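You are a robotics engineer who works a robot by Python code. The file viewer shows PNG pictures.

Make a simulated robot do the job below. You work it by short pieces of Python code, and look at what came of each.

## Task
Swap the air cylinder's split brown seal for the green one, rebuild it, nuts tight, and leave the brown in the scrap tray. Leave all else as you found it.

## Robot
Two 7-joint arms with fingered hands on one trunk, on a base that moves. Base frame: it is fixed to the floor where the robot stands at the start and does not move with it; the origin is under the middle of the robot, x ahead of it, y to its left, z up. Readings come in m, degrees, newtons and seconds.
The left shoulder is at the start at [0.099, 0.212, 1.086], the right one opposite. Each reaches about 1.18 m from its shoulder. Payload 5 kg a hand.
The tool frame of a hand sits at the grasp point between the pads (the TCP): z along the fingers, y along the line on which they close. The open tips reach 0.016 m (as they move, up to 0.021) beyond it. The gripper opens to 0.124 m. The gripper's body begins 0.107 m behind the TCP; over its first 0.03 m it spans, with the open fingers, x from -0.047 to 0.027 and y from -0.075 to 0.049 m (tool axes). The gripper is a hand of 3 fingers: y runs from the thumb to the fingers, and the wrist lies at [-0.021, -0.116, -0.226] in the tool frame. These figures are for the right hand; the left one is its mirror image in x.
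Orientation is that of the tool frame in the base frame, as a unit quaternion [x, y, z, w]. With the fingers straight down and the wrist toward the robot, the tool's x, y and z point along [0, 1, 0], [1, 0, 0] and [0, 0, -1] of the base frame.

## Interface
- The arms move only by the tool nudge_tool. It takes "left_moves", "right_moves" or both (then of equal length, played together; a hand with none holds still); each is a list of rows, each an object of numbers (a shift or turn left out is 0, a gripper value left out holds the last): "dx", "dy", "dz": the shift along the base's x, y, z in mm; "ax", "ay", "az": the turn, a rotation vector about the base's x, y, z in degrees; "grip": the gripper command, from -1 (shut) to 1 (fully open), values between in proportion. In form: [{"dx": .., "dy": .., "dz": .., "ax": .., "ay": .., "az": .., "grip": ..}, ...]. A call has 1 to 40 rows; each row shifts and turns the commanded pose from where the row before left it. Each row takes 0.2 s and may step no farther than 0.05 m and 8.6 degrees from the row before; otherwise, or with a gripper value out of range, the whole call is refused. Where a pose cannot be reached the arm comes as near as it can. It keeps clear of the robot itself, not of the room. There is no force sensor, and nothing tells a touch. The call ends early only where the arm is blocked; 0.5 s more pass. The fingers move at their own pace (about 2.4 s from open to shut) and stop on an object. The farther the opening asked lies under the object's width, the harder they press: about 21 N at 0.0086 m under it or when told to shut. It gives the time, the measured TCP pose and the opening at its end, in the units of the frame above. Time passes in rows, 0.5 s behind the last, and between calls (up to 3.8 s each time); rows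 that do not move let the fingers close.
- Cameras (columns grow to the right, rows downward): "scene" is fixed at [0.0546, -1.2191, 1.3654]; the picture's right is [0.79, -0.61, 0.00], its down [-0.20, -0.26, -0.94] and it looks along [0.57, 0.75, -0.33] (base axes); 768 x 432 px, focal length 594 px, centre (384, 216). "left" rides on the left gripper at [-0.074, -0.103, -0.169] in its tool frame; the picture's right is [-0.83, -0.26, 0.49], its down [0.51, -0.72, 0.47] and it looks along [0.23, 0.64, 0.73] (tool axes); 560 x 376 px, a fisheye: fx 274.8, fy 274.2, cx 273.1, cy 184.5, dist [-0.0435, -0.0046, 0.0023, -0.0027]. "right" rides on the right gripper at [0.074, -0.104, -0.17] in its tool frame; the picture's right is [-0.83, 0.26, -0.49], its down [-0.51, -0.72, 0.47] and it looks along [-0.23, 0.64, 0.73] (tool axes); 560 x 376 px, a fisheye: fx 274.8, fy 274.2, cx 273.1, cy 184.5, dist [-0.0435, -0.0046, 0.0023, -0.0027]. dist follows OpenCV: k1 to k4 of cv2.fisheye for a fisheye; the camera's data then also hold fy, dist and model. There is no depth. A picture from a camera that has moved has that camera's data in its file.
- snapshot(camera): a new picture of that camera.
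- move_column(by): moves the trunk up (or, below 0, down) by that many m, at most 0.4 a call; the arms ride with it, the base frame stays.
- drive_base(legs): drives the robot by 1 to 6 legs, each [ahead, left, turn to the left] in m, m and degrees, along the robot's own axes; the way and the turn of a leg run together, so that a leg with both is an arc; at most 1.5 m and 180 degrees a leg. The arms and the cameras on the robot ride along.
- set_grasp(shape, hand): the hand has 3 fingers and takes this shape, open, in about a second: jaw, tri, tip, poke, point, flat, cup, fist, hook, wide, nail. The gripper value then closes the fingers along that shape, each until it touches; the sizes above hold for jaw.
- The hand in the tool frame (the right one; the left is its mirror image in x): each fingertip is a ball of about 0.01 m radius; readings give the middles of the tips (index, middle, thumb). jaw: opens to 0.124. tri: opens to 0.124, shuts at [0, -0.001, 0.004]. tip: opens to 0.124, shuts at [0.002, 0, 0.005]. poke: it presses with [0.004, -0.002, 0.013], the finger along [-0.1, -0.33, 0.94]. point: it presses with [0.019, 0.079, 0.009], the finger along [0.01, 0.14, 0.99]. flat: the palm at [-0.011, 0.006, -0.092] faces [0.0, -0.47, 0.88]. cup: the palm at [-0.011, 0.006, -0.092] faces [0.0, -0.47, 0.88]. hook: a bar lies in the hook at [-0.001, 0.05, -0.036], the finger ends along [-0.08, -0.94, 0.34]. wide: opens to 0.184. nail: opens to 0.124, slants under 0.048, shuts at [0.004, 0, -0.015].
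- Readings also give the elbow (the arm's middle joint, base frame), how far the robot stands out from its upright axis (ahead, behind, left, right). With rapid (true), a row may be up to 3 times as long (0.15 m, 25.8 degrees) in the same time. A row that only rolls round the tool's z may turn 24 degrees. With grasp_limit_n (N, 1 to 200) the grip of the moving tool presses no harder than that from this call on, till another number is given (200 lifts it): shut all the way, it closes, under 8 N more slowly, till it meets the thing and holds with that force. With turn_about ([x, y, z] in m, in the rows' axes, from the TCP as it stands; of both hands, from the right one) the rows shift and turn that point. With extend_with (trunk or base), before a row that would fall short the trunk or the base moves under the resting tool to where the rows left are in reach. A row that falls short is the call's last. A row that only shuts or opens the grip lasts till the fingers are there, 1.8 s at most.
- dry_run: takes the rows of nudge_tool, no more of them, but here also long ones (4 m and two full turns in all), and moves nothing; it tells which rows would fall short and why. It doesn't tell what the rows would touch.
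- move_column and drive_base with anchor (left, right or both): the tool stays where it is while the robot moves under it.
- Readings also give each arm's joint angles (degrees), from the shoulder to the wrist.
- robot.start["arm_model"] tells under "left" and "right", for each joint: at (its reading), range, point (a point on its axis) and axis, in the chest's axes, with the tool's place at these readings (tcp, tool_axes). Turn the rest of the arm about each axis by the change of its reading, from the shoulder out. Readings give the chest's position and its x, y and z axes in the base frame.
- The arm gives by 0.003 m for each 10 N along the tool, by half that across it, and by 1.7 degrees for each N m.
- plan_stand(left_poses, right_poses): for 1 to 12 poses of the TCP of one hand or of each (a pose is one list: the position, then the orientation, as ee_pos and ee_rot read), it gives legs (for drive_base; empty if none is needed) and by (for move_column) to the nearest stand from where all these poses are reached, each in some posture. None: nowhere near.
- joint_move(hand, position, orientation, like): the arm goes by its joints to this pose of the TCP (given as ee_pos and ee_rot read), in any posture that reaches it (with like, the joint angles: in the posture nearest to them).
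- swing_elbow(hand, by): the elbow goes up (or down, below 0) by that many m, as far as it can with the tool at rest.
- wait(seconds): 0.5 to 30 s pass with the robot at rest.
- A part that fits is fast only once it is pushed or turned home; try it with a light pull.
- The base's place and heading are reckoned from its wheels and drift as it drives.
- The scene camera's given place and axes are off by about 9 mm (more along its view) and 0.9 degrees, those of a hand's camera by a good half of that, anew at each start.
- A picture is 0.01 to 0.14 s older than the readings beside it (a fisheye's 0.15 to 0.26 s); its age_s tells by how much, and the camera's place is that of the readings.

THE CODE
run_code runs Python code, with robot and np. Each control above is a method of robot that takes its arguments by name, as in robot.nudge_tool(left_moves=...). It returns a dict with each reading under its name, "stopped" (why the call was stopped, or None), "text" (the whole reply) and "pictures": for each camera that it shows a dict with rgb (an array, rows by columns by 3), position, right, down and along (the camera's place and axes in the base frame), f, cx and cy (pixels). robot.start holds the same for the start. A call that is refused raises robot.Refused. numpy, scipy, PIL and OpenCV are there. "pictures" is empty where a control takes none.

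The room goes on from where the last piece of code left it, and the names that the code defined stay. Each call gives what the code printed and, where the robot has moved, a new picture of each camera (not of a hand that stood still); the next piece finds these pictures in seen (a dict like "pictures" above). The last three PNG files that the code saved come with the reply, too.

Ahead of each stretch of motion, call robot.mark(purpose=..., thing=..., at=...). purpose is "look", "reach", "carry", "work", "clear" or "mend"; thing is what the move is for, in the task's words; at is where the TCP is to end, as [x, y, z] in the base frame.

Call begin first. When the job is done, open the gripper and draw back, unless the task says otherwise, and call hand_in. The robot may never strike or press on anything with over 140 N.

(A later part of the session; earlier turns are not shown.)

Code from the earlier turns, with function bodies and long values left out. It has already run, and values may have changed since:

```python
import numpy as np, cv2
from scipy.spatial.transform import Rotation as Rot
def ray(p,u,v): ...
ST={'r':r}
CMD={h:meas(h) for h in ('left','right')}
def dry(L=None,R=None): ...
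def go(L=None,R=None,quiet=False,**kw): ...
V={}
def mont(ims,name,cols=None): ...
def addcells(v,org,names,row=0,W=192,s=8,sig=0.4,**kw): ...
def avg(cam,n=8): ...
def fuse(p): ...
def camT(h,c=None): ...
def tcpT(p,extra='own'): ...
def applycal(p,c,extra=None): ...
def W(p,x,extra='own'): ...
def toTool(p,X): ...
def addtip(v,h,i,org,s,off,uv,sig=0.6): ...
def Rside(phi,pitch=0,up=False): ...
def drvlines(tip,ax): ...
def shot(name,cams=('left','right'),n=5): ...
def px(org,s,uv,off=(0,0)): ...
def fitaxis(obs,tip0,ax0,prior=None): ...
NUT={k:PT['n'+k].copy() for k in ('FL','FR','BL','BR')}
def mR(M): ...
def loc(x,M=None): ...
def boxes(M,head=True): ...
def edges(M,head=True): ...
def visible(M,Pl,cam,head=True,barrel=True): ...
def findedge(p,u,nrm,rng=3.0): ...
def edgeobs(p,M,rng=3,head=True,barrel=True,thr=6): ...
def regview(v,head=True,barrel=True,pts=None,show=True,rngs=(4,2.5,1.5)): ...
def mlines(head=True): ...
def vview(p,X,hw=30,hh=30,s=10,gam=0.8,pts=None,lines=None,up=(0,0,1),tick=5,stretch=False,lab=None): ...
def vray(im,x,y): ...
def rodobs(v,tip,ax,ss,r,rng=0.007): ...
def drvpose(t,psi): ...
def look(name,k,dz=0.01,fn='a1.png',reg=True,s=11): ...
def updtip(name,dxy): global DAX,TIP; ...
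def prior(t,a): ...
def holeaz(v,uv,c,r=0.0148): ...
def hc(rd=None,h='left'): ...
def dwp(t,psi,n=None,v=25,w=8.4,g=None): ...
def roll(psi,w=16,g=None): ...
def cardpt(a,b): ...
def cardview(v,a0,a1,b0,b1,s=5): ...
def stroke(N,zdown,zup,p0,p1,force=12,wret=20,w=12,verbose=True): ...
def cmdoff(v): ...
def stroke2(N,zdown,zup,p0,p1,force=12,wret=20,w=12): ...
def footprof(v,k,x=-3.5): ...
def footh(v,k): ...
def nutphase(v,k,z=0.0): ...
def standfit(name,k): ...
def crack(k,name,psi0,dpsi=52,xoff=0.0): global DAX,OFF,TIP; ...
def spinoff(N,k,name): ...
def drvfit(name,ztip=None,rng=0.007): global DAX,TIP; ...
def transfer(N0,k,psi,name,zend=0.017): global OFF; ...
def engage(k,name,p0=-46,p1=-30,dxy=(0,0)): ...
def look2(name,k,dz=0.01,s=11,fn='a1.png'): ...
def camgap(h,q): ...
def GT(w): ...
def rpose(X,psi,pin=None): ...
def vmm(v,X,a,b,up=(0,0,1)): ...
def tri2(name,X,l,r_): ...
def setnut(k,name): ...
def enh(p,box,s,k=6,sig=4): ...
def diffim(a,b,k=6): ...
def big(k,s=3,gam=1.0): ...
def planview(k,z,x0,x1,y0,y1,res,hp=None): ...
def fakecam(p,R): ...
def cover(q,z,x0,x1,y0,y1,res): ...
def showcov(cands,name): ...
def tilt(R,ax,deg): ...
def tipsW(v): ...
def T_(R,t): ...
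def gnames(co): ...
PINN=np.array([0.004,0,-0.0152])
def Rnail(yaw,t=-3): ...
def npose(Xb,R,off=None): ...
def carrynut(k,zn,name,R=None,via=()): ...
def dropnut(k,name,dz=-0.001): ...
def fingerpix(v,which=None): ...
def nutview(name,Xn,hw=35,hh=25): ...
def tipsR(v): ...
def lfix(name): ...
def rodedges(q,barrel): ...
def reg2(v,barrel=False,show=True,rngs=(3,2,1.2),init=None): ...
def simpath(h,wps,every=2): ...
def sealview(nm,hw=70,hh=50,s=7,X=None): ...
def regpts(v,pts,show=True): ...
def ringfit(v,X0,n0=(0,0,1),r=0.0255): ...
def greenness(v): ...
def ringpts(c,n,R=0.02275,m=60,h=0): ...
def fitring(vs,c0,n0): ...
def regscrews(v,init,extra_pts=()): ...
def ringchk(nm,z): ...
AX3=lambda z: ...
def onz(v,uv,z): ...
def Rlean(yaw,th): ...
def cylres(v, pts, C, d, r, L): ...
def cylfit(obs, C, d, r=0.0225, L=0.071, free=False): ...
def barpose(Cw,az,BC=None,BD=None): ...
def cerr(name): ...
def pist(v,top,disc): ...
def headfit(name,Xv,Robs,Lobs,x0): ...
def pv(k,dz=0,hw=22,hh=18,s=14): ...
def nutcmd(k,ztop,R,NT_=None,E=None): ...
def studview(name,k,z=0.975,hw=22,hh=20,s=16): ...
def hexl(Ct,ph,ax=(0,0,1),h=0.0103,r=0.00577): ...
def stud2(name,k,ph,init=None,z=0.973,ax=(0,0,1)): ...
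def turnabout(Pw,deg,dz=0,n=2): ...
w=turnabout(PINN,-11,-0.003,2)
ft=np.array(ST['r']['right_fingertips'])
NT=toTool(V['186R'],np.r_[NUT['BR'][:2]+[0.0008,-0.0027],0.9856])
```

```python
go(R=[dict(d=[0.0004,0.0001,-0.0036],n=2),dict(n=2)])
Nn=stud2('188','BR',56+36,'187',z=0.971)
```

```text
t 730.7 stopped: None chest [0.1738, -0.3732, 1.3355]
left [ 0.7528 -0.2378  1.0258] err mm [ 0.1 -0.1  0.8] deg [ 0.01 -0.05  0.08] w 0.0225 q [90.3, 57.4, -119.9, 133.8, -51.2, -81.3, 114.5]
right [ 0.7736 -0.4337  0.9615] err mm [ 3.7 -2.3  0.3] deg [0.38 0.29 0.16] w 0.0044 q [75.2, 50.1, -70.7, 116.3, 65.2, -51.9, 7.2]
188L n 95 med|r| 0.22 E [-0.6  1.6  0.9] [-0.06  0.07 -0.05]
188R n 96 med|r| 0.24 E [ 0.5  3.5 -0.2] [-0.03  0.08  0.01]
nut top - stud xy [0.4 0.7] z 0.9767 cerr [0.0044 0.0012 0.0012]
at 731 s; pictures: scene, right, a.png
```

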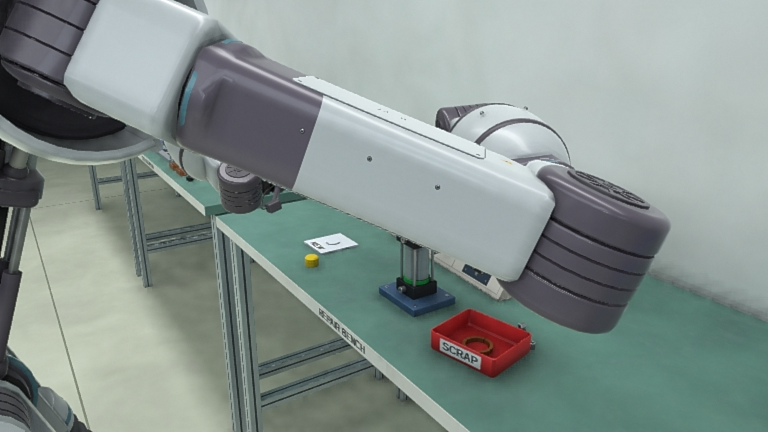

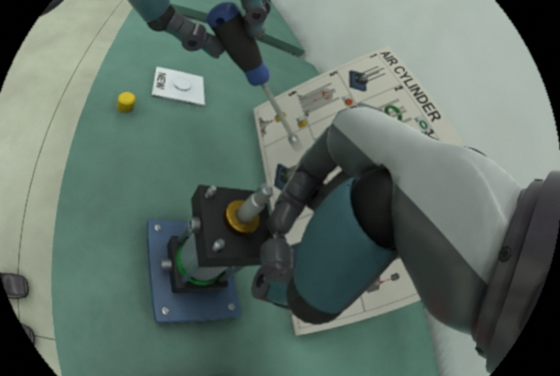

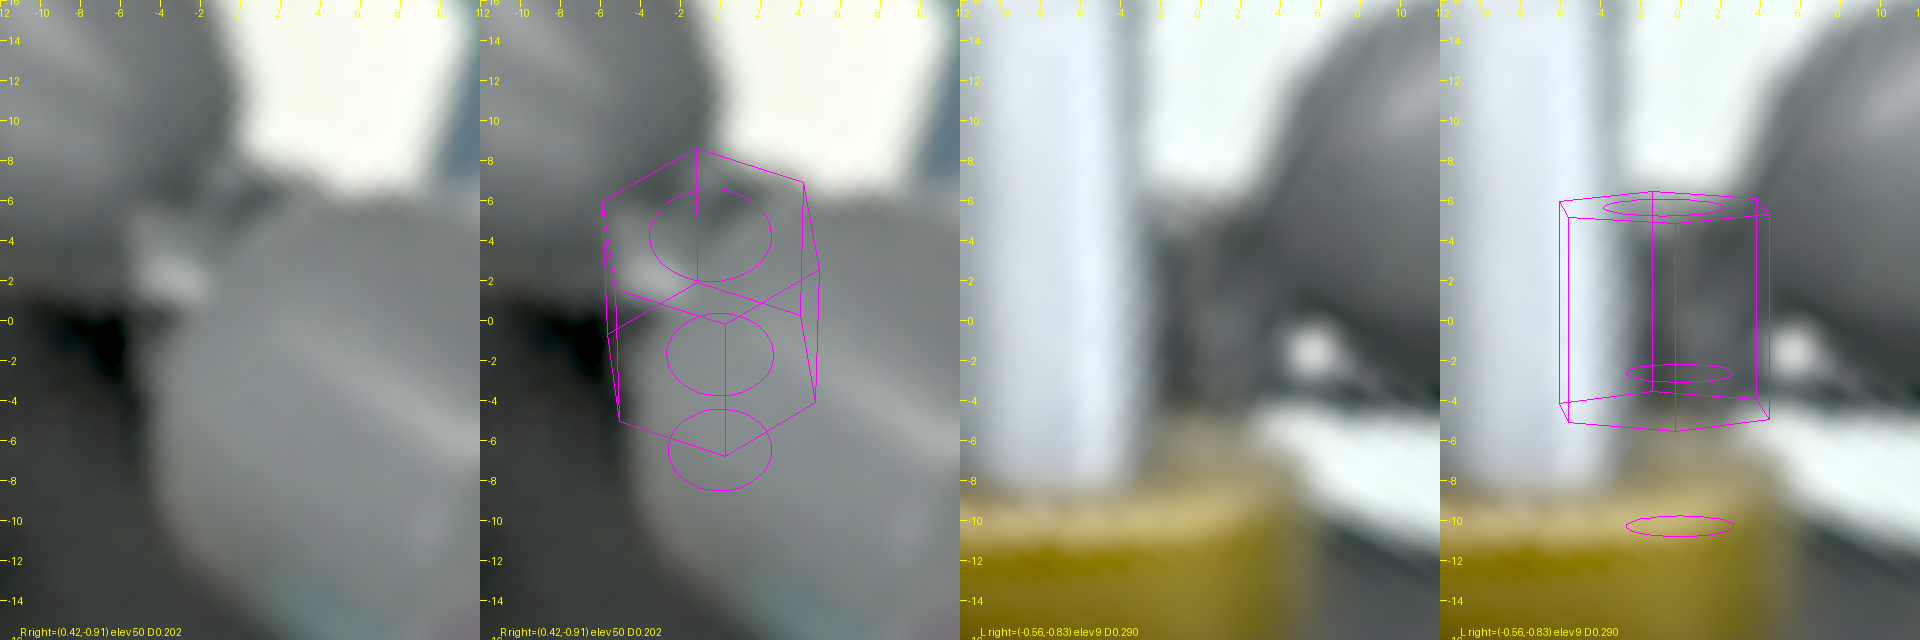

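```python
robot.mark(purpose='work',thing='second nut, start it on the thread',at=CMD['right'][0].tolist())
go(R=[turnabout(NT,-2,-0.0013,1)],quiet=True)
go(R=[turnabout(NT,-20,-0.0002,4),dict(n=1)],quiet=True)
go(R=[dict(n=1,g=GT(0.022))])
Nn=stud2('189','BR',34+36,'188',z=0.971)
```

```text
t 733.9 stopped: None chest [0.1734, -0.3723, 1.3348]
left [ 0.7528 -0.2378  1.0258] err mm [ 0.1 -0.1  0.8] deg [ 0.01 -0.05  0.08] w 0.0225 q [90.3, 57.4, -119.8, 133.8, -51.2, -81.3, 114.5]
right [ 0.773  -0.4369  0.9607] err mm [ 2.6 -3.4  1. ] deg [ 0.37  0.12 -0.09] w 0.0234 q [71.3, 48.7, -68.3, 122.0, 43.0, -61.8, 38.3]
189L n 94 med|r| 0.23 E [-0.7  1.4  1.2] [-0.06  0.07 -0.05]
189R n 85 med|r| 0.26 E [ 2.4  3.3 -0.3] [ 0.07  0.03 -0.01]
nut top - stud xy [ 1.5 -0.6] z 0.9754 cerr [ 0.0056 -0.0001  0.0015]
at 734 s; pictures: scene, right, a.png
```

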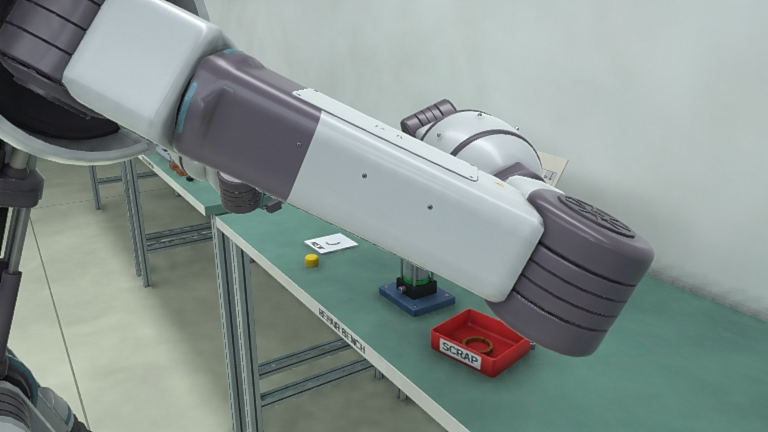

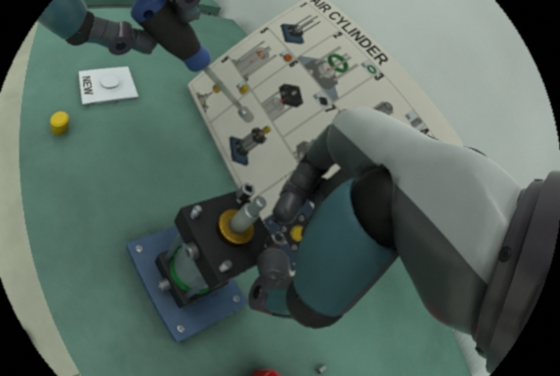

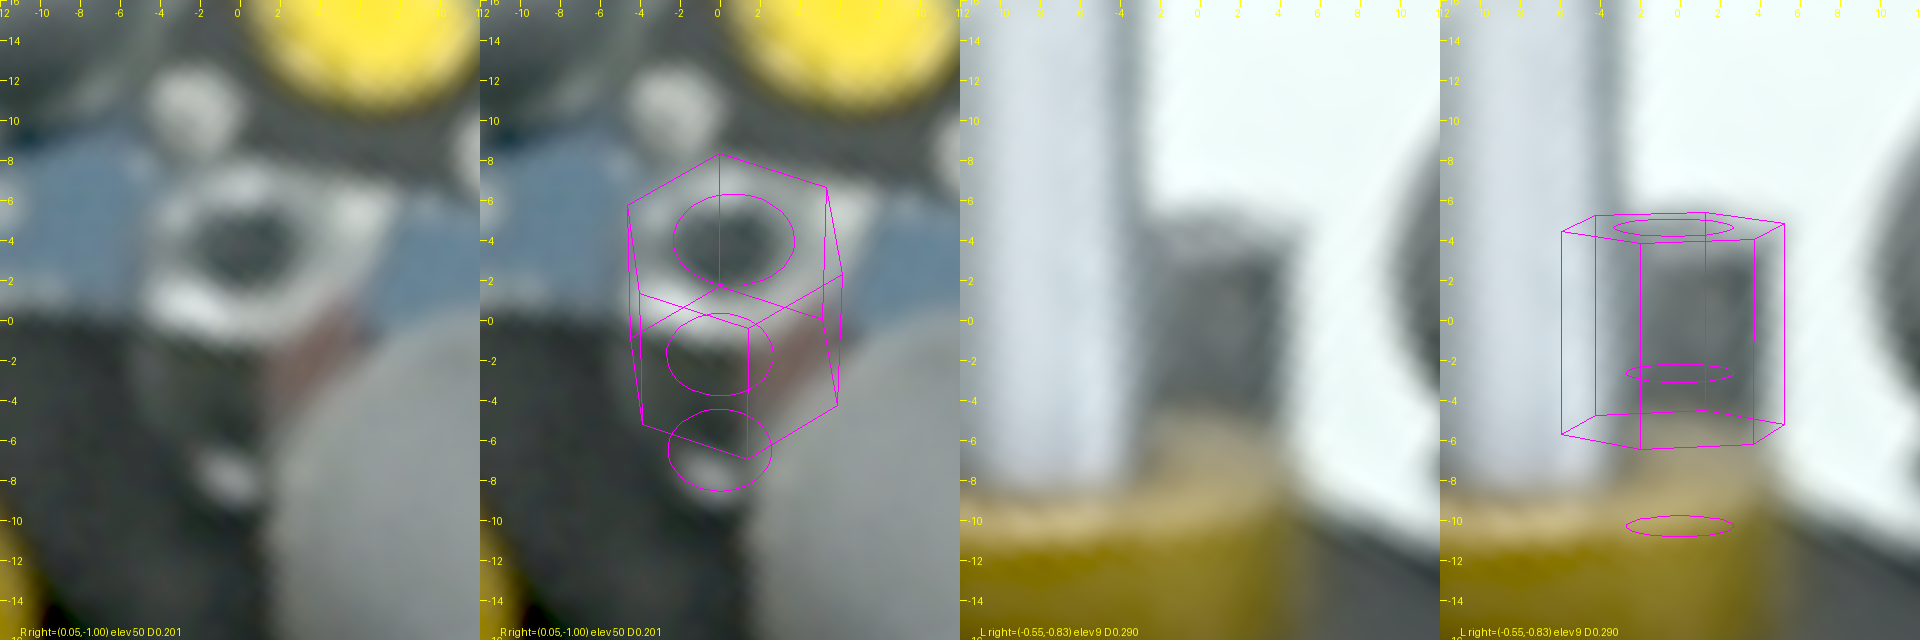

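```python
RC=Rnail(77,-4.5);PC=np.array([0.8228,-0.6164,0.8307]);pC=npose(PC,RC,np.array([0.0025,-0.001,0.001]))
def Rup(phi,axT):
    # hand level, approach heading phi, with the tool vector axT pointing straight up
    a=np.array(axT)/np.linalg.norm(axT);z=np.array([0,0,1.])-a*a[2];z/=np.linalg.norm(z)
    A=np.stack([a,z,np.cross(a,z)],1);f=np.array([np.cos(np.radians(phi)),np.sin(np.radians(phi)),0]);u=np.array([0,0,1.])
    return Rot.from_matrix(np.stack([u,f,np.cross(u,f)],1)@A.T)
axC=RC.inv().apply([np.cos(np.radians(171)),np.sin(np.radians(171)),0]);print(axC)
for phi in(41,):
    RH=Rup(phi,axC);pH_=np.r_[NUT['FR'][:2],0.985]-RH.apply([0.004,-0.002,-0.010])
    wps=[dict(d=[0,0,0.05]),dict(p=pC+[0,0,0.05],R=RC),dict(p=pC),dict(d=[0,0,0.06]),dict(p=pH_+[-0.02,-0.02,0.03],R=RH),dict(p=pH_)]
    simpath('right',wps,3);dry(R=wps)
```

```text
[ 0.9976 -0.0695 -0.0055]
0 [ 0.77  -0.434  0.985] q [ 73.  49. -68. 123.  45. -64.  39.] elbow [ 0.48 -0.92  1.15] wrist [ 0.67 -0.53  1.2 ] e 0.0 (np.float64(0.096), np.float64(0.055))
3 [ 0.786 -0.485  0.968] q [ 74.  55. -69. 118.  60. -52.  16.] elbow [ 0.45 -0.96  1.17] wrist [ 0.71 -0.6   1.18] e 0.0001 (np.float64(0.107), np.float64(0.028))
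6 [ 0.809 -0.563  0.906] q [ 73.  58. -71. 104.  90. -46. -29.] elbow [ 0.43 -0.97  1.18] wrist [ 0.77 -0.69  1.12] e 0.0 (np.float64(0.109), np.float64(-0.019))
9 [ 0.824 -0.615  0.84 ] q [ 70.  55. -70.  90. 105. -52. -59.] elbow [ 0.44 -0.96  1.16] wrist [ 0.82 -0.75  1.06] e 0.0 (np.float64(0.101), np.float64(-0.046))
12 [ 0.824 -0.615  0.875] q [ 72.  56. -70.  93. 105. -53. -57.] elbow [ 0.44 -0.97  1.17] wrist [ 0.82 -0.75  1.09] e 0.0 (np.float64(0.1), np.float64(-0.048))
15 [ 0.806 -0.587  0.897] q [ 64.  60. -65.  97. 117. -41. -50.] elbow [ 0.39 -0.99  1.16] wrist [ 0.77 -0.77  1.07] e 0.0 (np.float64(0.108), np.float64(-0.025))
18 [ 0.788 -0.558  0.92 ] q [ 53.  63. -59. 104. 131. -25. -46.] elbow [ 0.35 -1.    1.15] wrist [ 0.71 -0.77  1.04] e 0.0 (np.float64(0.111), np.float64(0.003))
21 [ 0.77  -0.53   0.943] q [ 36.  62. -46. 112. 145.  -8. -49.] elbow [ 0.29 -1.    1.1 ] wrist [ 0.64 -0.74  1.01] e 0.0 (np.float64(0.107), np.float64(0.03))
24 [ 0.752 -0.502  0.965] q [ 18.  52. -30. 120. 150.   6. -48.] elbow [ 0.22 -0.95  1.02] wrist [ 0.57 -0.68  0.98] e 0.0 (np.float64(0.098), np.float64(0.053))
27 [ 0.734 -0.473  0.988] q [  7.  36. -23. 127. 148.  21. -45.] elbow [ 0.15 -0.86  0.94] wrist [ 0.51 -0.6   0.98] e 0.0 (np.float64(0.085), np.float64(0.072))
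30 [ 0.716 -0.445  1.011] q [  1.  16. -22. 132. 140.  33. -43.] elbow [ 0.09 -0.7   0.87] wrist [ 0.47 -0.5   1.  ] e 0.0 (np.float64(0.074), np.float64(0.083))
32 [ 0.736 -0.425  0.981] q [  2.  12. -22. 127. 137.  30. -42.] elbow [ 0.1  -0.67  0.87] wrist [ 0.49 -0.48  0.97] e 0.0 (np.float64(0.078), np.float64(0.079))
33 rows: every row is in reach
right fingertips at the last pose, as now bent (base frame): [[0.74, -0.453, 0.986], [0.689, -0.461, 0.97], [0.711, -0.422, 0.987]]
at 734 s; pictures: scene
```

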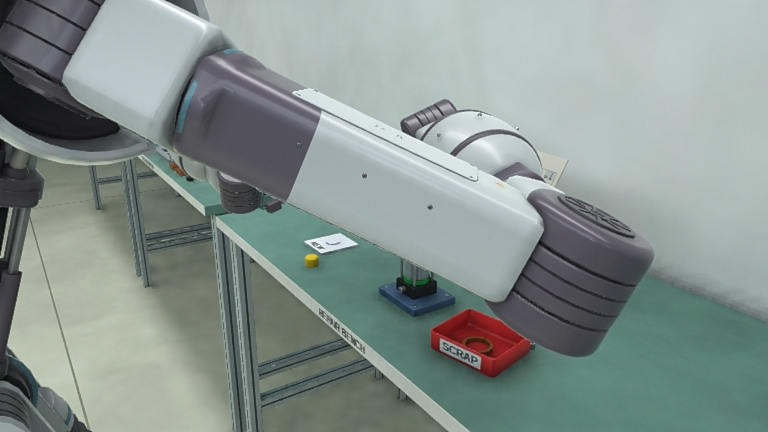

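```python
robot.mark(purpose='clear',thing='second nut',at=(CMD['right'][0]+[0,0,0.04]).tolist())
go(R=[dict(d=[0,0,0.016],n=2),dict(d=[0.006,-0.01,0.02],n=1)],quiet=True)
robot.mark(purpose='reach',thing='third nut, lying on its side',at=pC.tolist())
go(R=[dict(p=[0.80,-0.53,0.96],R=Rnail(62,-4.5),v=40),dict(p=pC+[-0.003,0.004,0.05],R=RC,v=35,g=GT(0.024)),dict(p=pC+[0,0,0.011],n=3),dict(n=2)])
shot('190',('right',),n=8)
ims=[pv('190R',-0.0165)]
for X in [[0.786,-0.669,0.826]]: ims.append(vview('190R',X,hw=22,hh=18,s=14,lab=str(X),stretch=True,tick=2))
mont(ims,'a.png');print(W(V['190R'],PINN))
```

```text
t 737.8 stopped: None chest [0.1731, -0.3721, 1.335]
left [ 0.7528 -0.239   1.0262] err mm [ 0.1 -1.3  1.2] deg [-0.02 -0.01 -0.04] w 0.0219 q [90.3, 57.4, -119.9, 133.8, -51.2, -81.3, 114.5]
right [ 0.8276 -0.6179  0.8283] err mm [ 3.1 -2.8  2.8] deg [ 0.25  0.15 -0.22] w 0.0234 q [67.2, 53.9, -67.5, 88.4, 104.0, -52.7, -60.6]
[ 0.8246 -0.6177  0.8433]
at 738 s; pictures: scene, right, a.png
```

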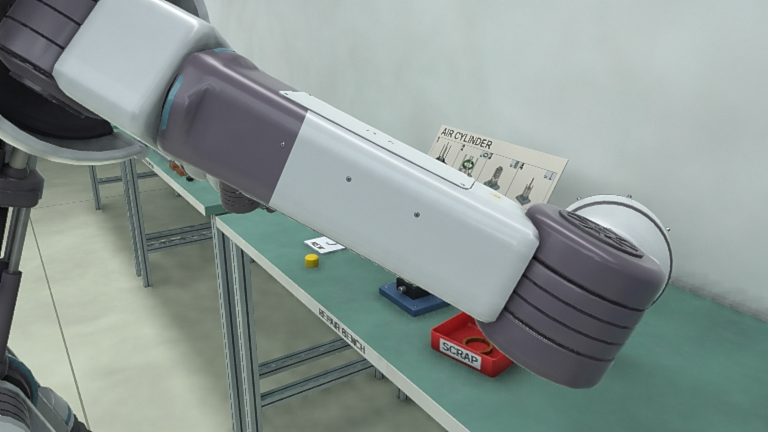

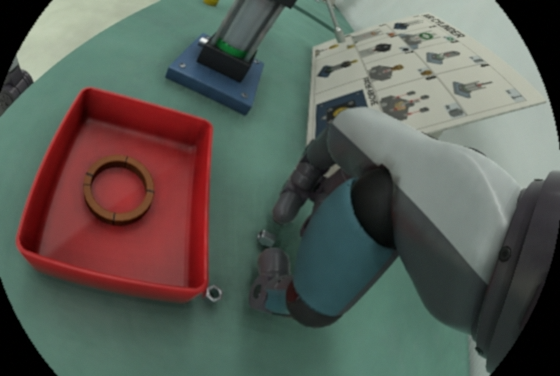

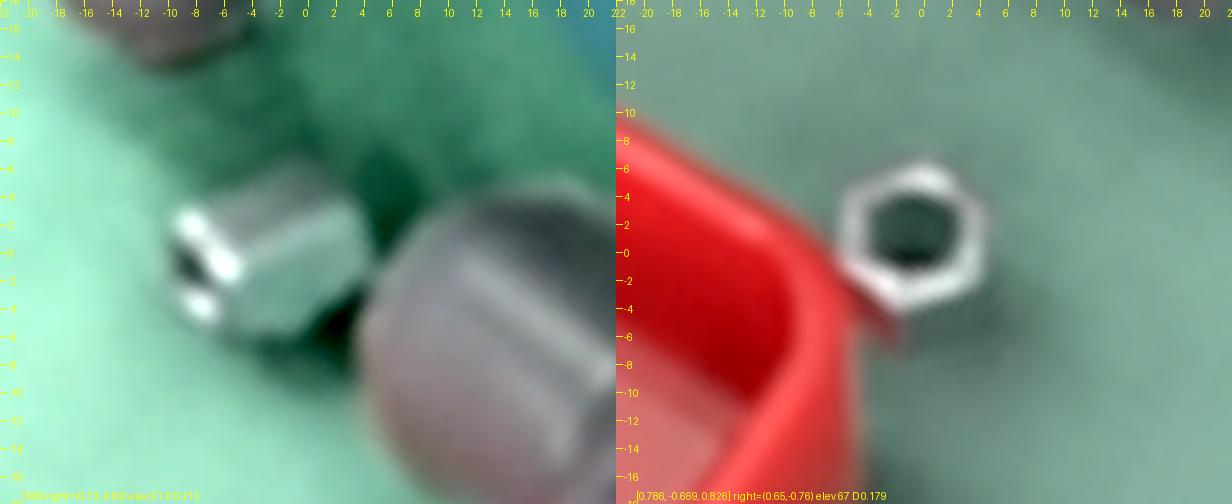

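```python
go(R=[dict(d=[-0.0021,0.004,-0.003],n=1),dict(d=[0,0,-0.009],n=3),dict(n=2)])
shot('191',('right',),n=6)
mont([pv('191R',-0.005),pv('185R',-0.005)],'a.png');print(W(V['191R'],PINN))
```

```text
t 739.1 stopped: None chest [0.173, -0.3723, 1.335]
left [ 0.7526 -0.2392  1.0259] err mm [-0.1 -1.5  0.9] deg [ 0.01 -0.05  0.08] w 0.0219 q [90.3, 57.4, -119.9, 133.8, -51.2, -81.3, 114.5]
right [ 0.8259 -0.6135  0.8161] err mm [ 3.5 -2.4  2.6] deg [ 0.25  0.15 -0.22] w 0.0237 q [66.4, 53.4, -67.6, 88.2, 103.4, -51.8, -60.7]
[ 0.8223 -0.613   0.8315]
at 739 s; pictures: scene, right, a.png
```

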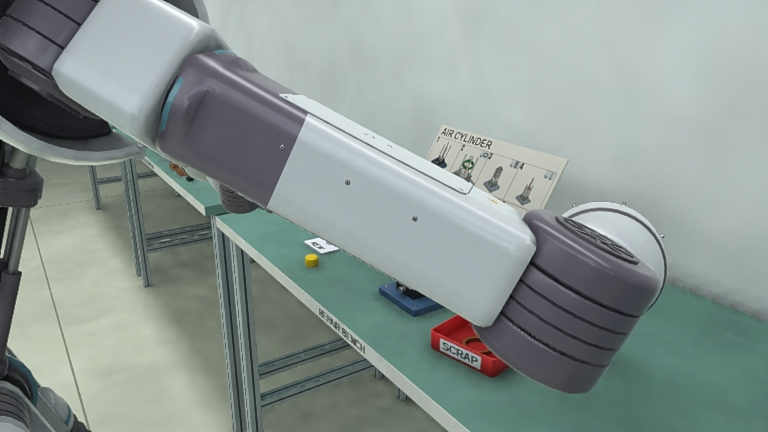

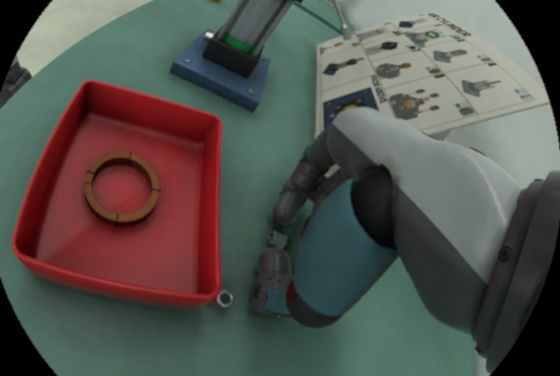

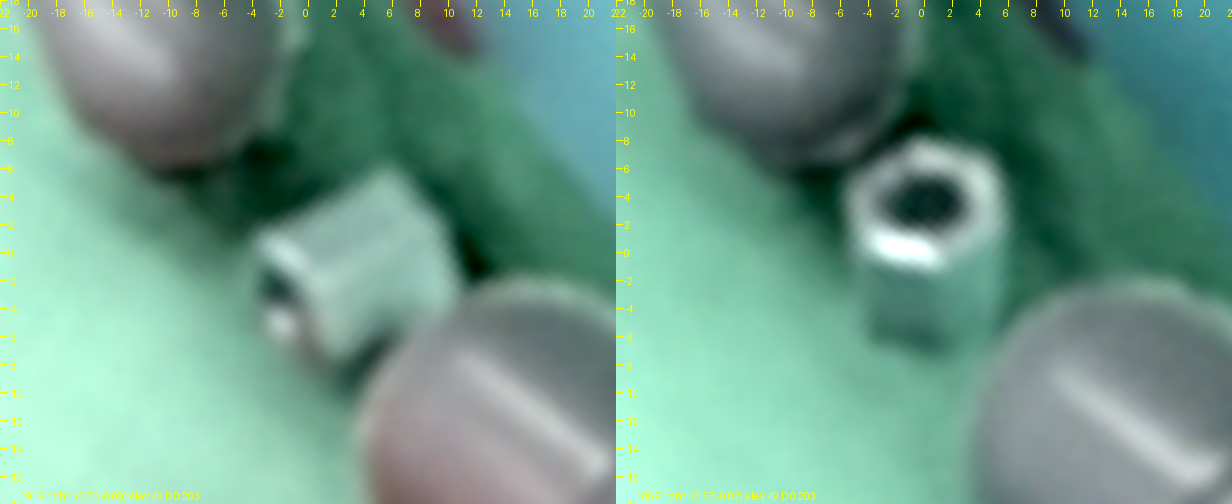

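```python
go(R=[dict(d=[0.0012,-0.0005,-0.0022],n=2),dict(n=1)])
go(R=[dict(n=1,g=-1),dict(n=2)],grasp_limit_n=5)
print(ST['r']['right_fingertips'])
shot('192',('right',),n=4)
robot.mark(purpose='carry',thing='third nut, to the front right stud',at=[0.736,-0.425,0.967])
go(R=[dict(d=[0,0,0.024],n=3),dict(n=1)])
print(ST['r']['right_fingertips'])
shot('193',('right',),n=6)
mont([pv('192R',-0.005),pv('193R',-0.005)],'a.png')
```

```text
t 740.0 stopped: None chest [0.1726, -0.3722, 1.335]
left [ 0.7523 -0.2391  1.0261] err mm [-0.4 -1.4  1.1] deg [ 0.01 -0.05  0.08] w 0.0219 q [90.3, 57.4, -119.9, 133.8, -51.2, -81.3, 114.5]
right [ 0.8264 -0.614   0.8157] err mm [ 2.8 -2.4  4.4] deg [ 0.13  0.16 -0.2 ] w 0.0239 q [66.4, 53.2, -67.5, 87.9, 103.4, -52.0, -60.8]
t 741.8 stopped: None chest [0.1729, -0.372, 1.335]
left [ 0.7525 -0.2389  1.0262] err mm [-0.2 -1.2  1.2] deg [-0.02 -0.01 -0.04] w 0.0219 q [90.3, 57.4, -119.9, 133.8, -51.2, -81.3, 114.5]
right [ 0.8264 -0.6127  0.8151] err mm [ 2.8 -1.1  3.8] deg [ 0.36  0.13 -0.09] w 0.0031 q [66.3, 53.2, -67.5, 87.8, 103.5, -51.9, -61.0]
[[0.0066, 0.0078, -0.0144], [-0.0131, -0.0038, -0.0636], [0.0027, -0.0157, -0.0173]]
t 742.9 stopped: None chest [0.1734, -0.3723, 1.3349]
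left [ 0.7529 -0.2391  1.0261] err mm [ 0.2 -1.4  1.1] deg [ 0.01 -0.05  0.08] w 0.0221 q [90.3, 57.4, -119.9, 133.8, -51.2, -81.3, 114.5]
right [ 0.826  -0.6136  0.836 ] err mm [ 2.4 -2.   0.7] deg [ 0.24  0.14 -0.09] w 0.0005 q [67.2, 54.2, -66.8, 89.7, 103.2, -53.0, -59.1]
[[0.0057, 0.008, -0.014], [-0.0124, -0.0031, -0.0688], [0.0027, -0.0156, -0.0153]]
at 743 s; pictures: scene, right, a.png
```

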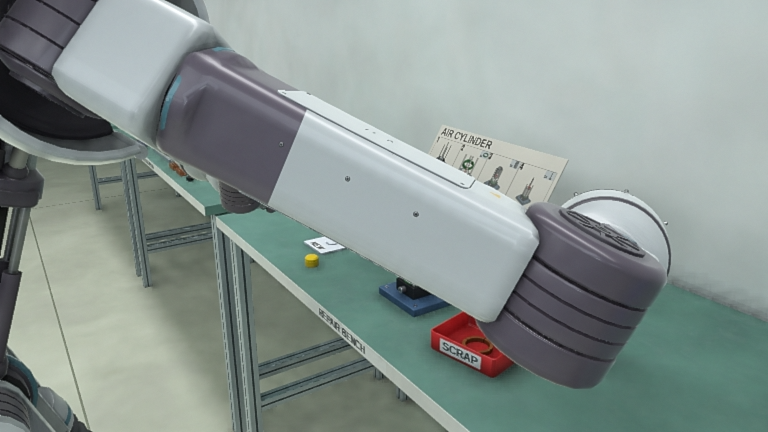

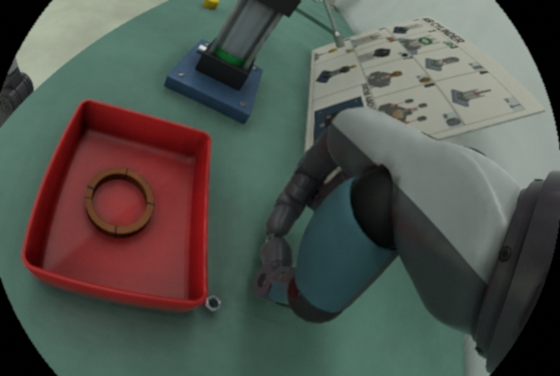

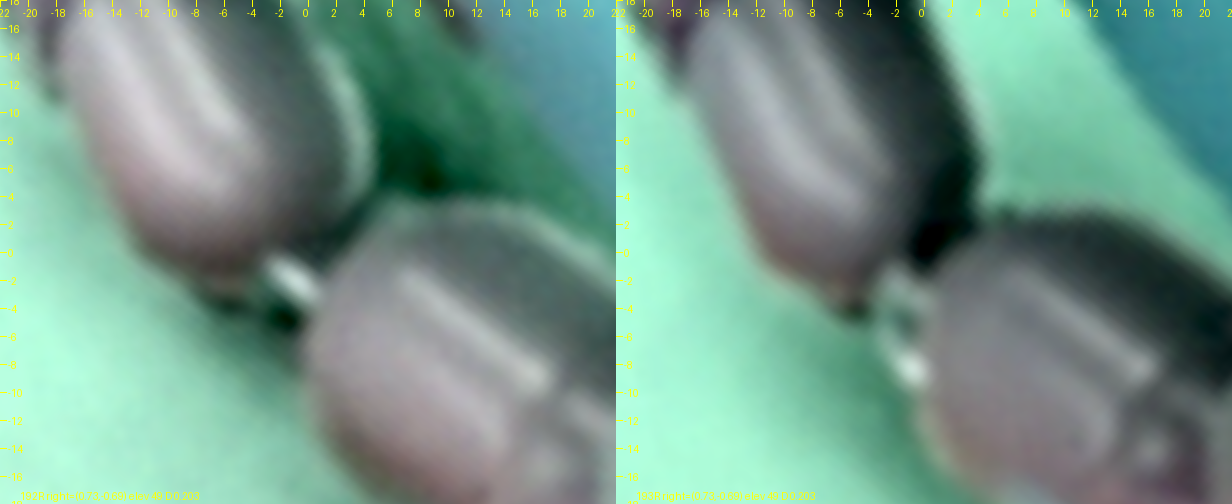

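```python
shot('194',('right','left'),n=8)
X=W(V['194R'],PINN)+[0,0,-0.005]
mont([vview('193R',X,hw=12,hh=12,s=24,stretch=True,tick=2,gam=0.6),vview('194R',X,hw=12,hh=12,s=24,stretch=True,tick=2,gam=0.6),vview('194L',X,hw=24,hh=24,s=12,stretch=True,tick=2,gam=0.6)],'a.png')
```

```text
at 743 s; pictures: a.png
```

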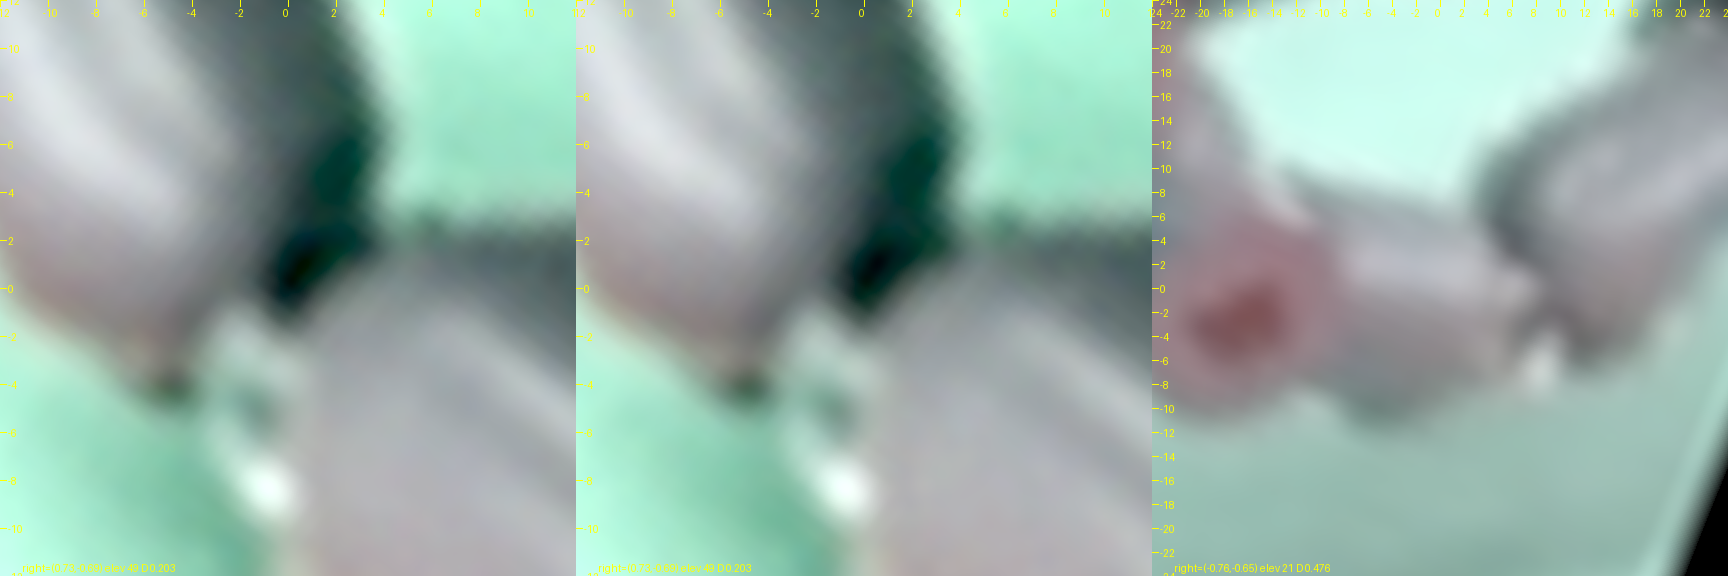

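```python
NCt=np.array([0.003,-0.0037,-0.010]);RH=Rup(41,[0.9976,-0.0695,-0.0055])
pH_=np.r_[NUT['FR'][:2],0.983]-RH.apply(NCt)-np.array([0.002,0.001,0])
p0,R0=CMD['right'];Rm=Rot.from_rotvec(0.5*(RH*R0.inv()).as_rotvec())*R0
go(R=[dict(d=[-0.003,0.003,0.035],n=2),dict(p=[0.775,-0.54,0.945],R=Rm,w=7)])
ft=np.array(ST['r']['right_fingertips']);print(ft)
if ft[0,1]-ft[2,1]>0.0215:
    go(R=[dict(p=pH_+[-0.02,-0.022,0.022],R=RH,w=7),dict(p=pH_+[-0.002,-0.002,0.008],n=2),dict(p=pH_,n=2),dict(n=2)])
    print(ST['r']['right_fingertips'])
    shot('195',('right','left','scene'),n=6)
    regview('195L');V['195R']['extra']=np.r_[0.002,0.001,0,0,0,0];regview('195R')
    print(cerr('195'),W(V['195R'],NCt)-NUT['FR'])
    Xs=np.r_[NUT['FR'][:2],0.976]
    mont([vview('195'+c,Xs,hw=30,hh=25,s=10,stretch=True,tick=2,gam=0.6,pts=[W(V['195R'],NCt),np.r_[NUT['FR'][:2],0.9683]]) for c in 'RLS'],'a.png')
```

```text
t 745.9 stopped: None chest [0.1746, -0.3735, 1.3354]
left [ 0.7528 -0.2391  1.026 ] err mm [ 0.1 -1.4  1. ] deg [-0.02 -0.01 -0.04] w 0.0222 q [90.2, 57.3, -119.9, 133.7, -51.2, -81.3, 114.6]
right [ 0.7787 -0.5435  0.9463] err mm [ 3.7 -3.5  1.3] deg [ 0.29 -0.11 -0.16] w 0.0004 q [34.5, 61.6, -42.4, 110.2, 142.1, -10.6, -45.5]
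[[ 0.0057  0.008  -0.014 ]
 [-0.0124 -0.0031 -0.0688]
 [ 0.0027 -0.0156 -0.0153]]
t 749.4 stopped: None chest [0.1749, -0.3734, 1.3351]
left [ 0.753  -0.2392  1.026 ] err mm [ 0.3 -1.5  1. ] deg [ 0.01 -0.05  0.08] w 0.0222 q [90.3, 57.3, -119.9, 133.8, -51.2, -81.3, 114.5]
right [ 0.7372 -0.4293  0.9803] err mm [ 2.5 -1.9  0.6] deg [ 0.23 -0.32 -0.44] w 0.0004 q [4.3, 17.4, -25.8, 126.4, 131.6, 33.9, -32.1]
[[0.0057, 0.008, -0.014], [-0.0124, -0.0031, -0.0688], [0.0038, -0.0149, -0.0171]]
195L n 98 med|r| 0.24 E [-0.6  1.9  1.1] [-0.02  0.09 -0.04]
195R n 59 med|r| 0.3 E [ 0.4 -0.6  0.7] [-0.03 -0.02  0.03]
[ 0.0039 -0.0023  0.0014] [ 0.0019 -0.0033  0.0132]
at 749 s; pictures: scene, right, a.png
```

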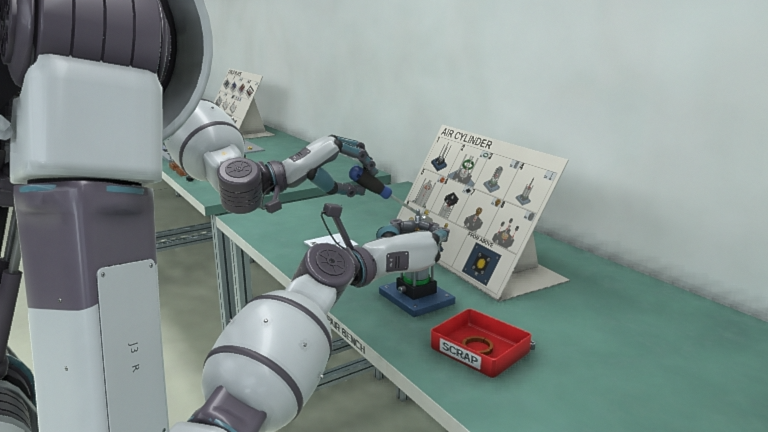

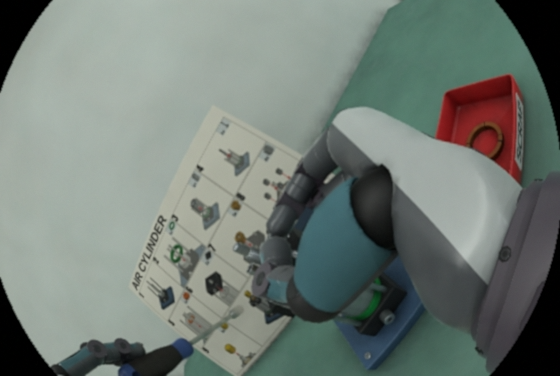

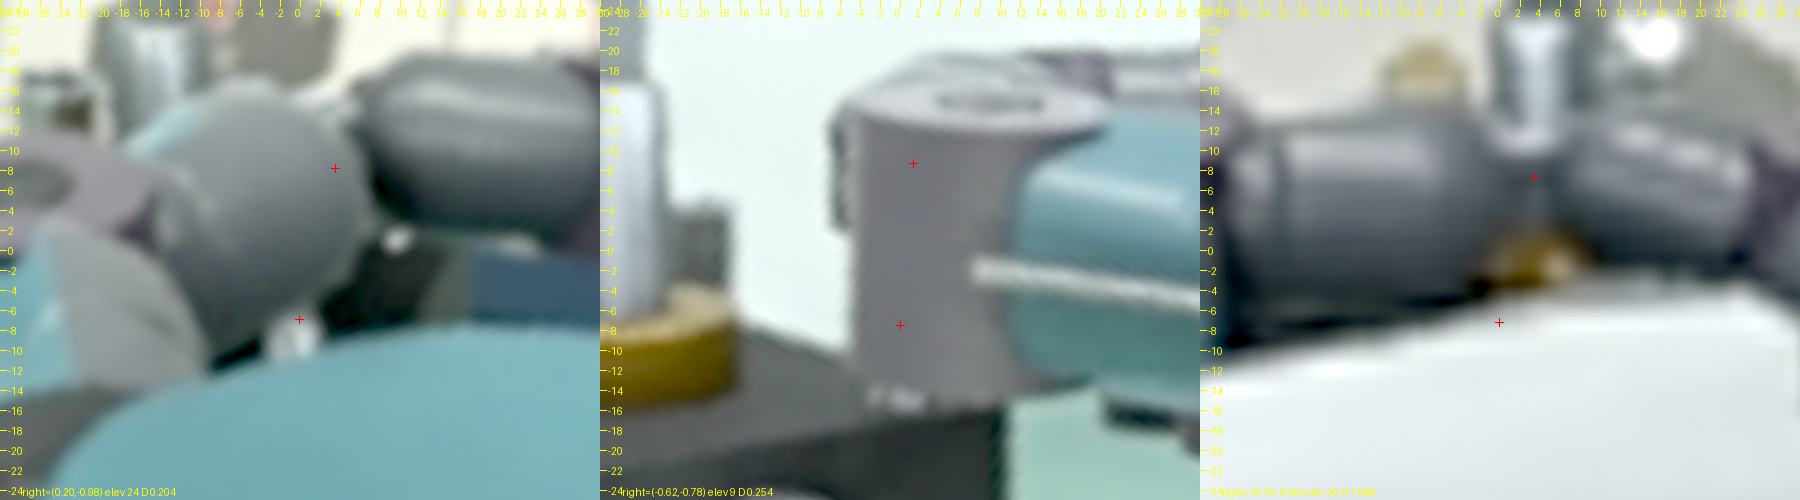

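```python
w=turnabout(NCt,37,-0.001,5);w['p']=w['p']+[-0.0015,0.0028,0]
simpath('right',[w],2)
go(R=[w,dict(n=2)])
print(ST['r']['right_fingertips'])
shot('196',('right','left'),n=8)
regview('196L');V['196R']['extra']=np.r_[0.002,0.001,0,0,0,0];regview('196R')
print(cerr('196'),W(V['196R'],NCt)-NUT['FR'])
mont([vview('196'+c,Xs,hw=24,hh=22,s=18,stretch=True,tick=2,gam=0.6,pts=[W(V['196R'],NCt),np.r_[NUT['FR'][:2],0.9683]]) for c in 'RL'],'a.png')
```

```text
0 [ 0.734 -0.426  0.979] q [  6.  24. -27. 127. 139.  30. -33.] elbow [ 0.14 -0.77  0.89] wrist [ 0.5  -0.52  0.97] e 0.0 (np.float64(0.082), np.float64(0.074))
2 [ 0.731 -0.423  0.979] q [ 12.  37. -30. 125. 152.  20. -31.] elbow [ 0.19 -0.86  0.93] wrist [ 0.53 -0.57  0.97] e 0.0 (np.float64(0.09), np.float64(0.065))
4 [ 0.729 -0.419  0.979] q [ 21.  47. -37. 120. 160.   6. -28.] elbow [ 0.25 -0.92  0.99] wrist [ 0.57 -0.62  0.97] e 0.0 (np.float64(0.098), np.float64(0.052))
t 751.1 stopped: None chest [0.1745, -0.3734, 1.3351]
left [ 0.752  -0.2376  1.0259] err mm [-0.7  0.1  0.9] deg [ 0.09 -0.05 -0.06] w 0.0222 q [90.3, 57.4, -119.9, 133.8, -51.2, -81.3, 114.5]
right [ 0.7321 -0.4224  0.9803] err mm [ 3.2 -2.9  1.6] deg [ 0.41  0.14 -0.47] w 0.0006 q [22.6, 47.9, -38.9, 120.0, 149.5, 6.8, -16.6]
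[[0.0072, 0.008, -0.0143], [-0.0124, -0.0031, -0.0688], [0.0035, -0.0137, -0.0172]]
196L n 104 med|r| 0.23 E [-0.3  1.4  0.3] [-0.04  0.11 -0.02]
196R n 47 med|r| 0.39 E [ 2.1 -0.3  0.7] [-0.01 -0.03 -0.02]
[ 0.0046 -0.0028  0.0025] [ 0.001  -0.001   0.0133]
at 751 s; pictures: scene, right, a.png
```

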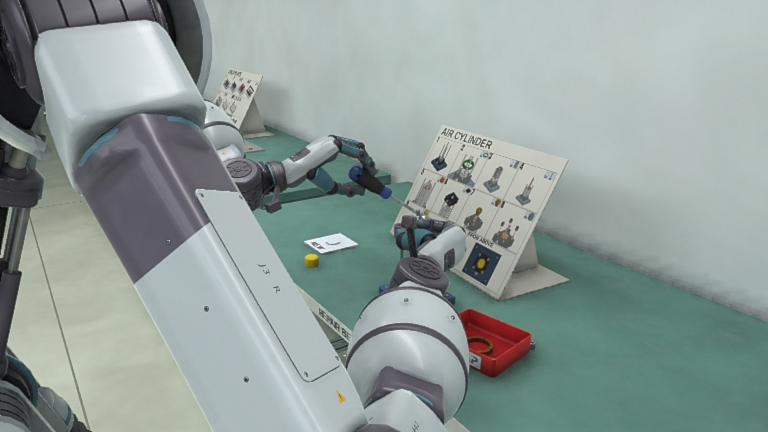

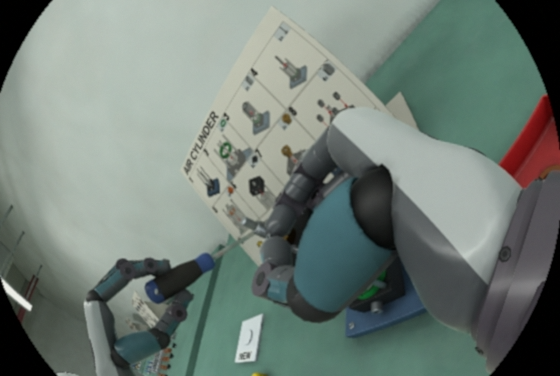

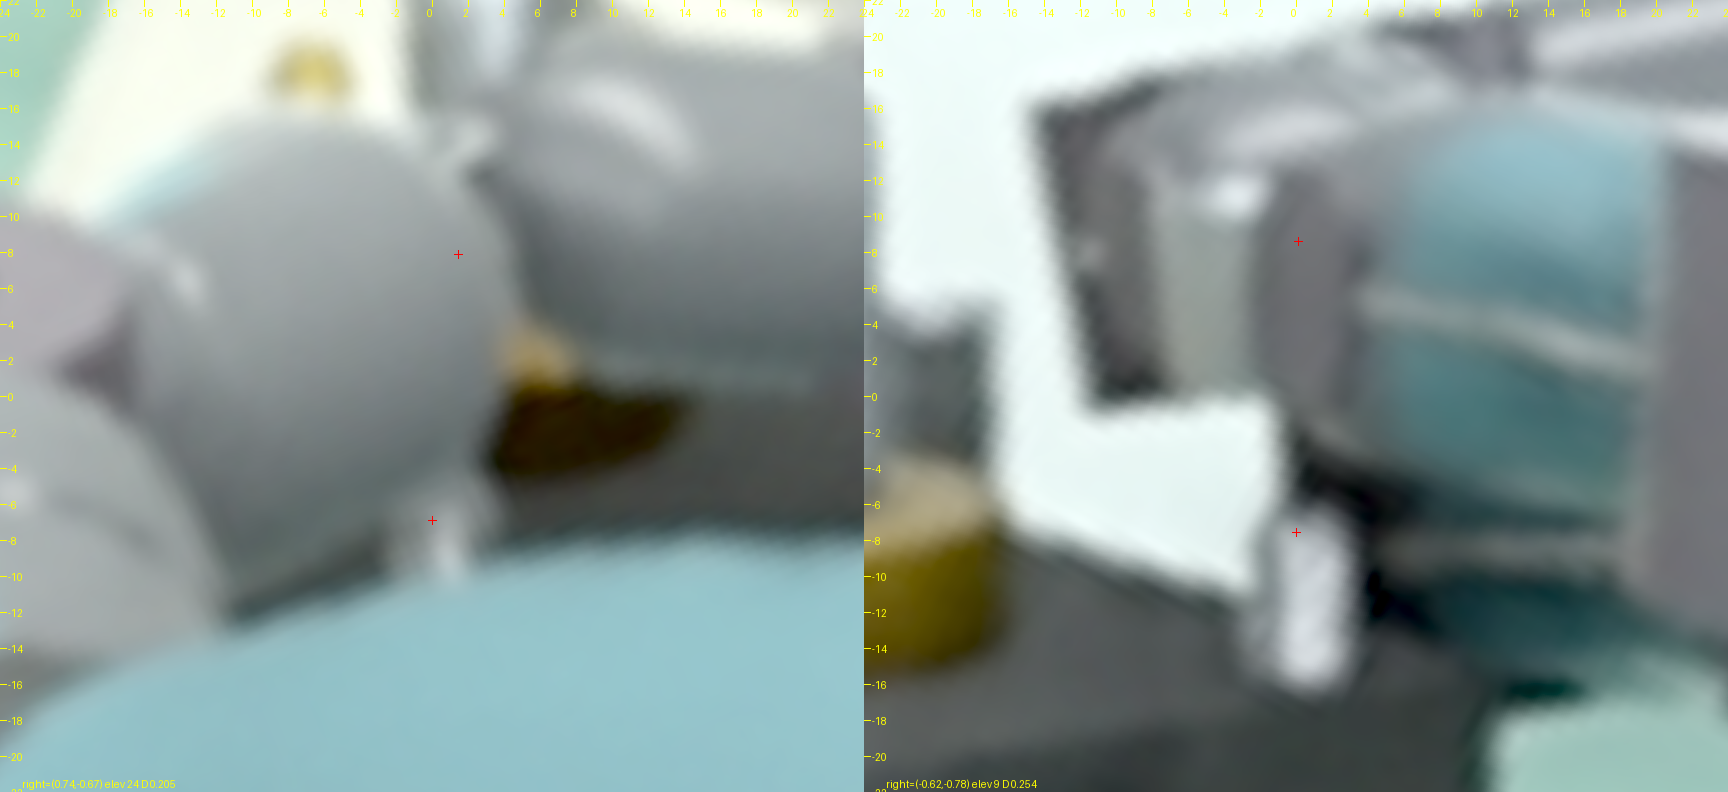

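```python
def toolray(v,X,a,b):
    q,uv=vmm(v,X,a,b);o,d=ray(q,*uv);ot=toTool(V[v],o);return ot,toTool(V[v],o+d)-ot
def meet(rs):
    A=np.zeros((3,3));b=np.zeros(3)
    for o,d in rs: M=np.eye(3)-np.outer(d,d);A+=M;b+=M@o
    X=np.linalg.solve(A,b);return X,[round(np.linalg.norm(np.cross(X-o,d))*1000,2) for o,d in rs]
X194=W(V['194R'],PINN)+[0,0,-0.005]
ot,dt=toolray('194R',X194,-1.2,-5.0);o1=W(V['196R'],ot);d1=W(V['196R'],ot+dt)-o1
q,uv=vmm('196L',Xs,-2.5,11.2)
Pn,e=meet([(o1,d1),ray(q,*uv)]);print(Pn-NUT['FR'],e,toTool(V['196R'],Pn))
T=tcpT(V['196R'])
ims=[]
for k in['194R','196R']:
    Tk=tcpT(V[k]);ims.append(vview(k,W(V[k],NCt),hw=14,hh=14,s=22,stretch=True,tick=2,gam=0.7,up=tuple(Tk[:3,0]),lab=k,lines=[W(V[k],toTool(V['196R'],l)) for l in hexl(Pn,78+90)]))
    ims.append(vview(k,W(V[k],NCt),hw=14,hh=14,s=22,stretch=True,tick=2,gam=0.7,up=tuple(Tk[:3,0]),lab=k))
ims.append(vview('196L',Xs+[0,0,0.003],hw=14,hh=14,s=22,stretch=True,tick=2,gam=0.7,lines=hexl(Pn,78+90)))
mont(ims,'a.png',3)
```

```text
[0.0022 0.0017 0.0166] [np.float64(0.59), np.float64(0.59)] [ 0.0063 -0.0033 -0.0072]
at 751 s; pictures: a.png
```

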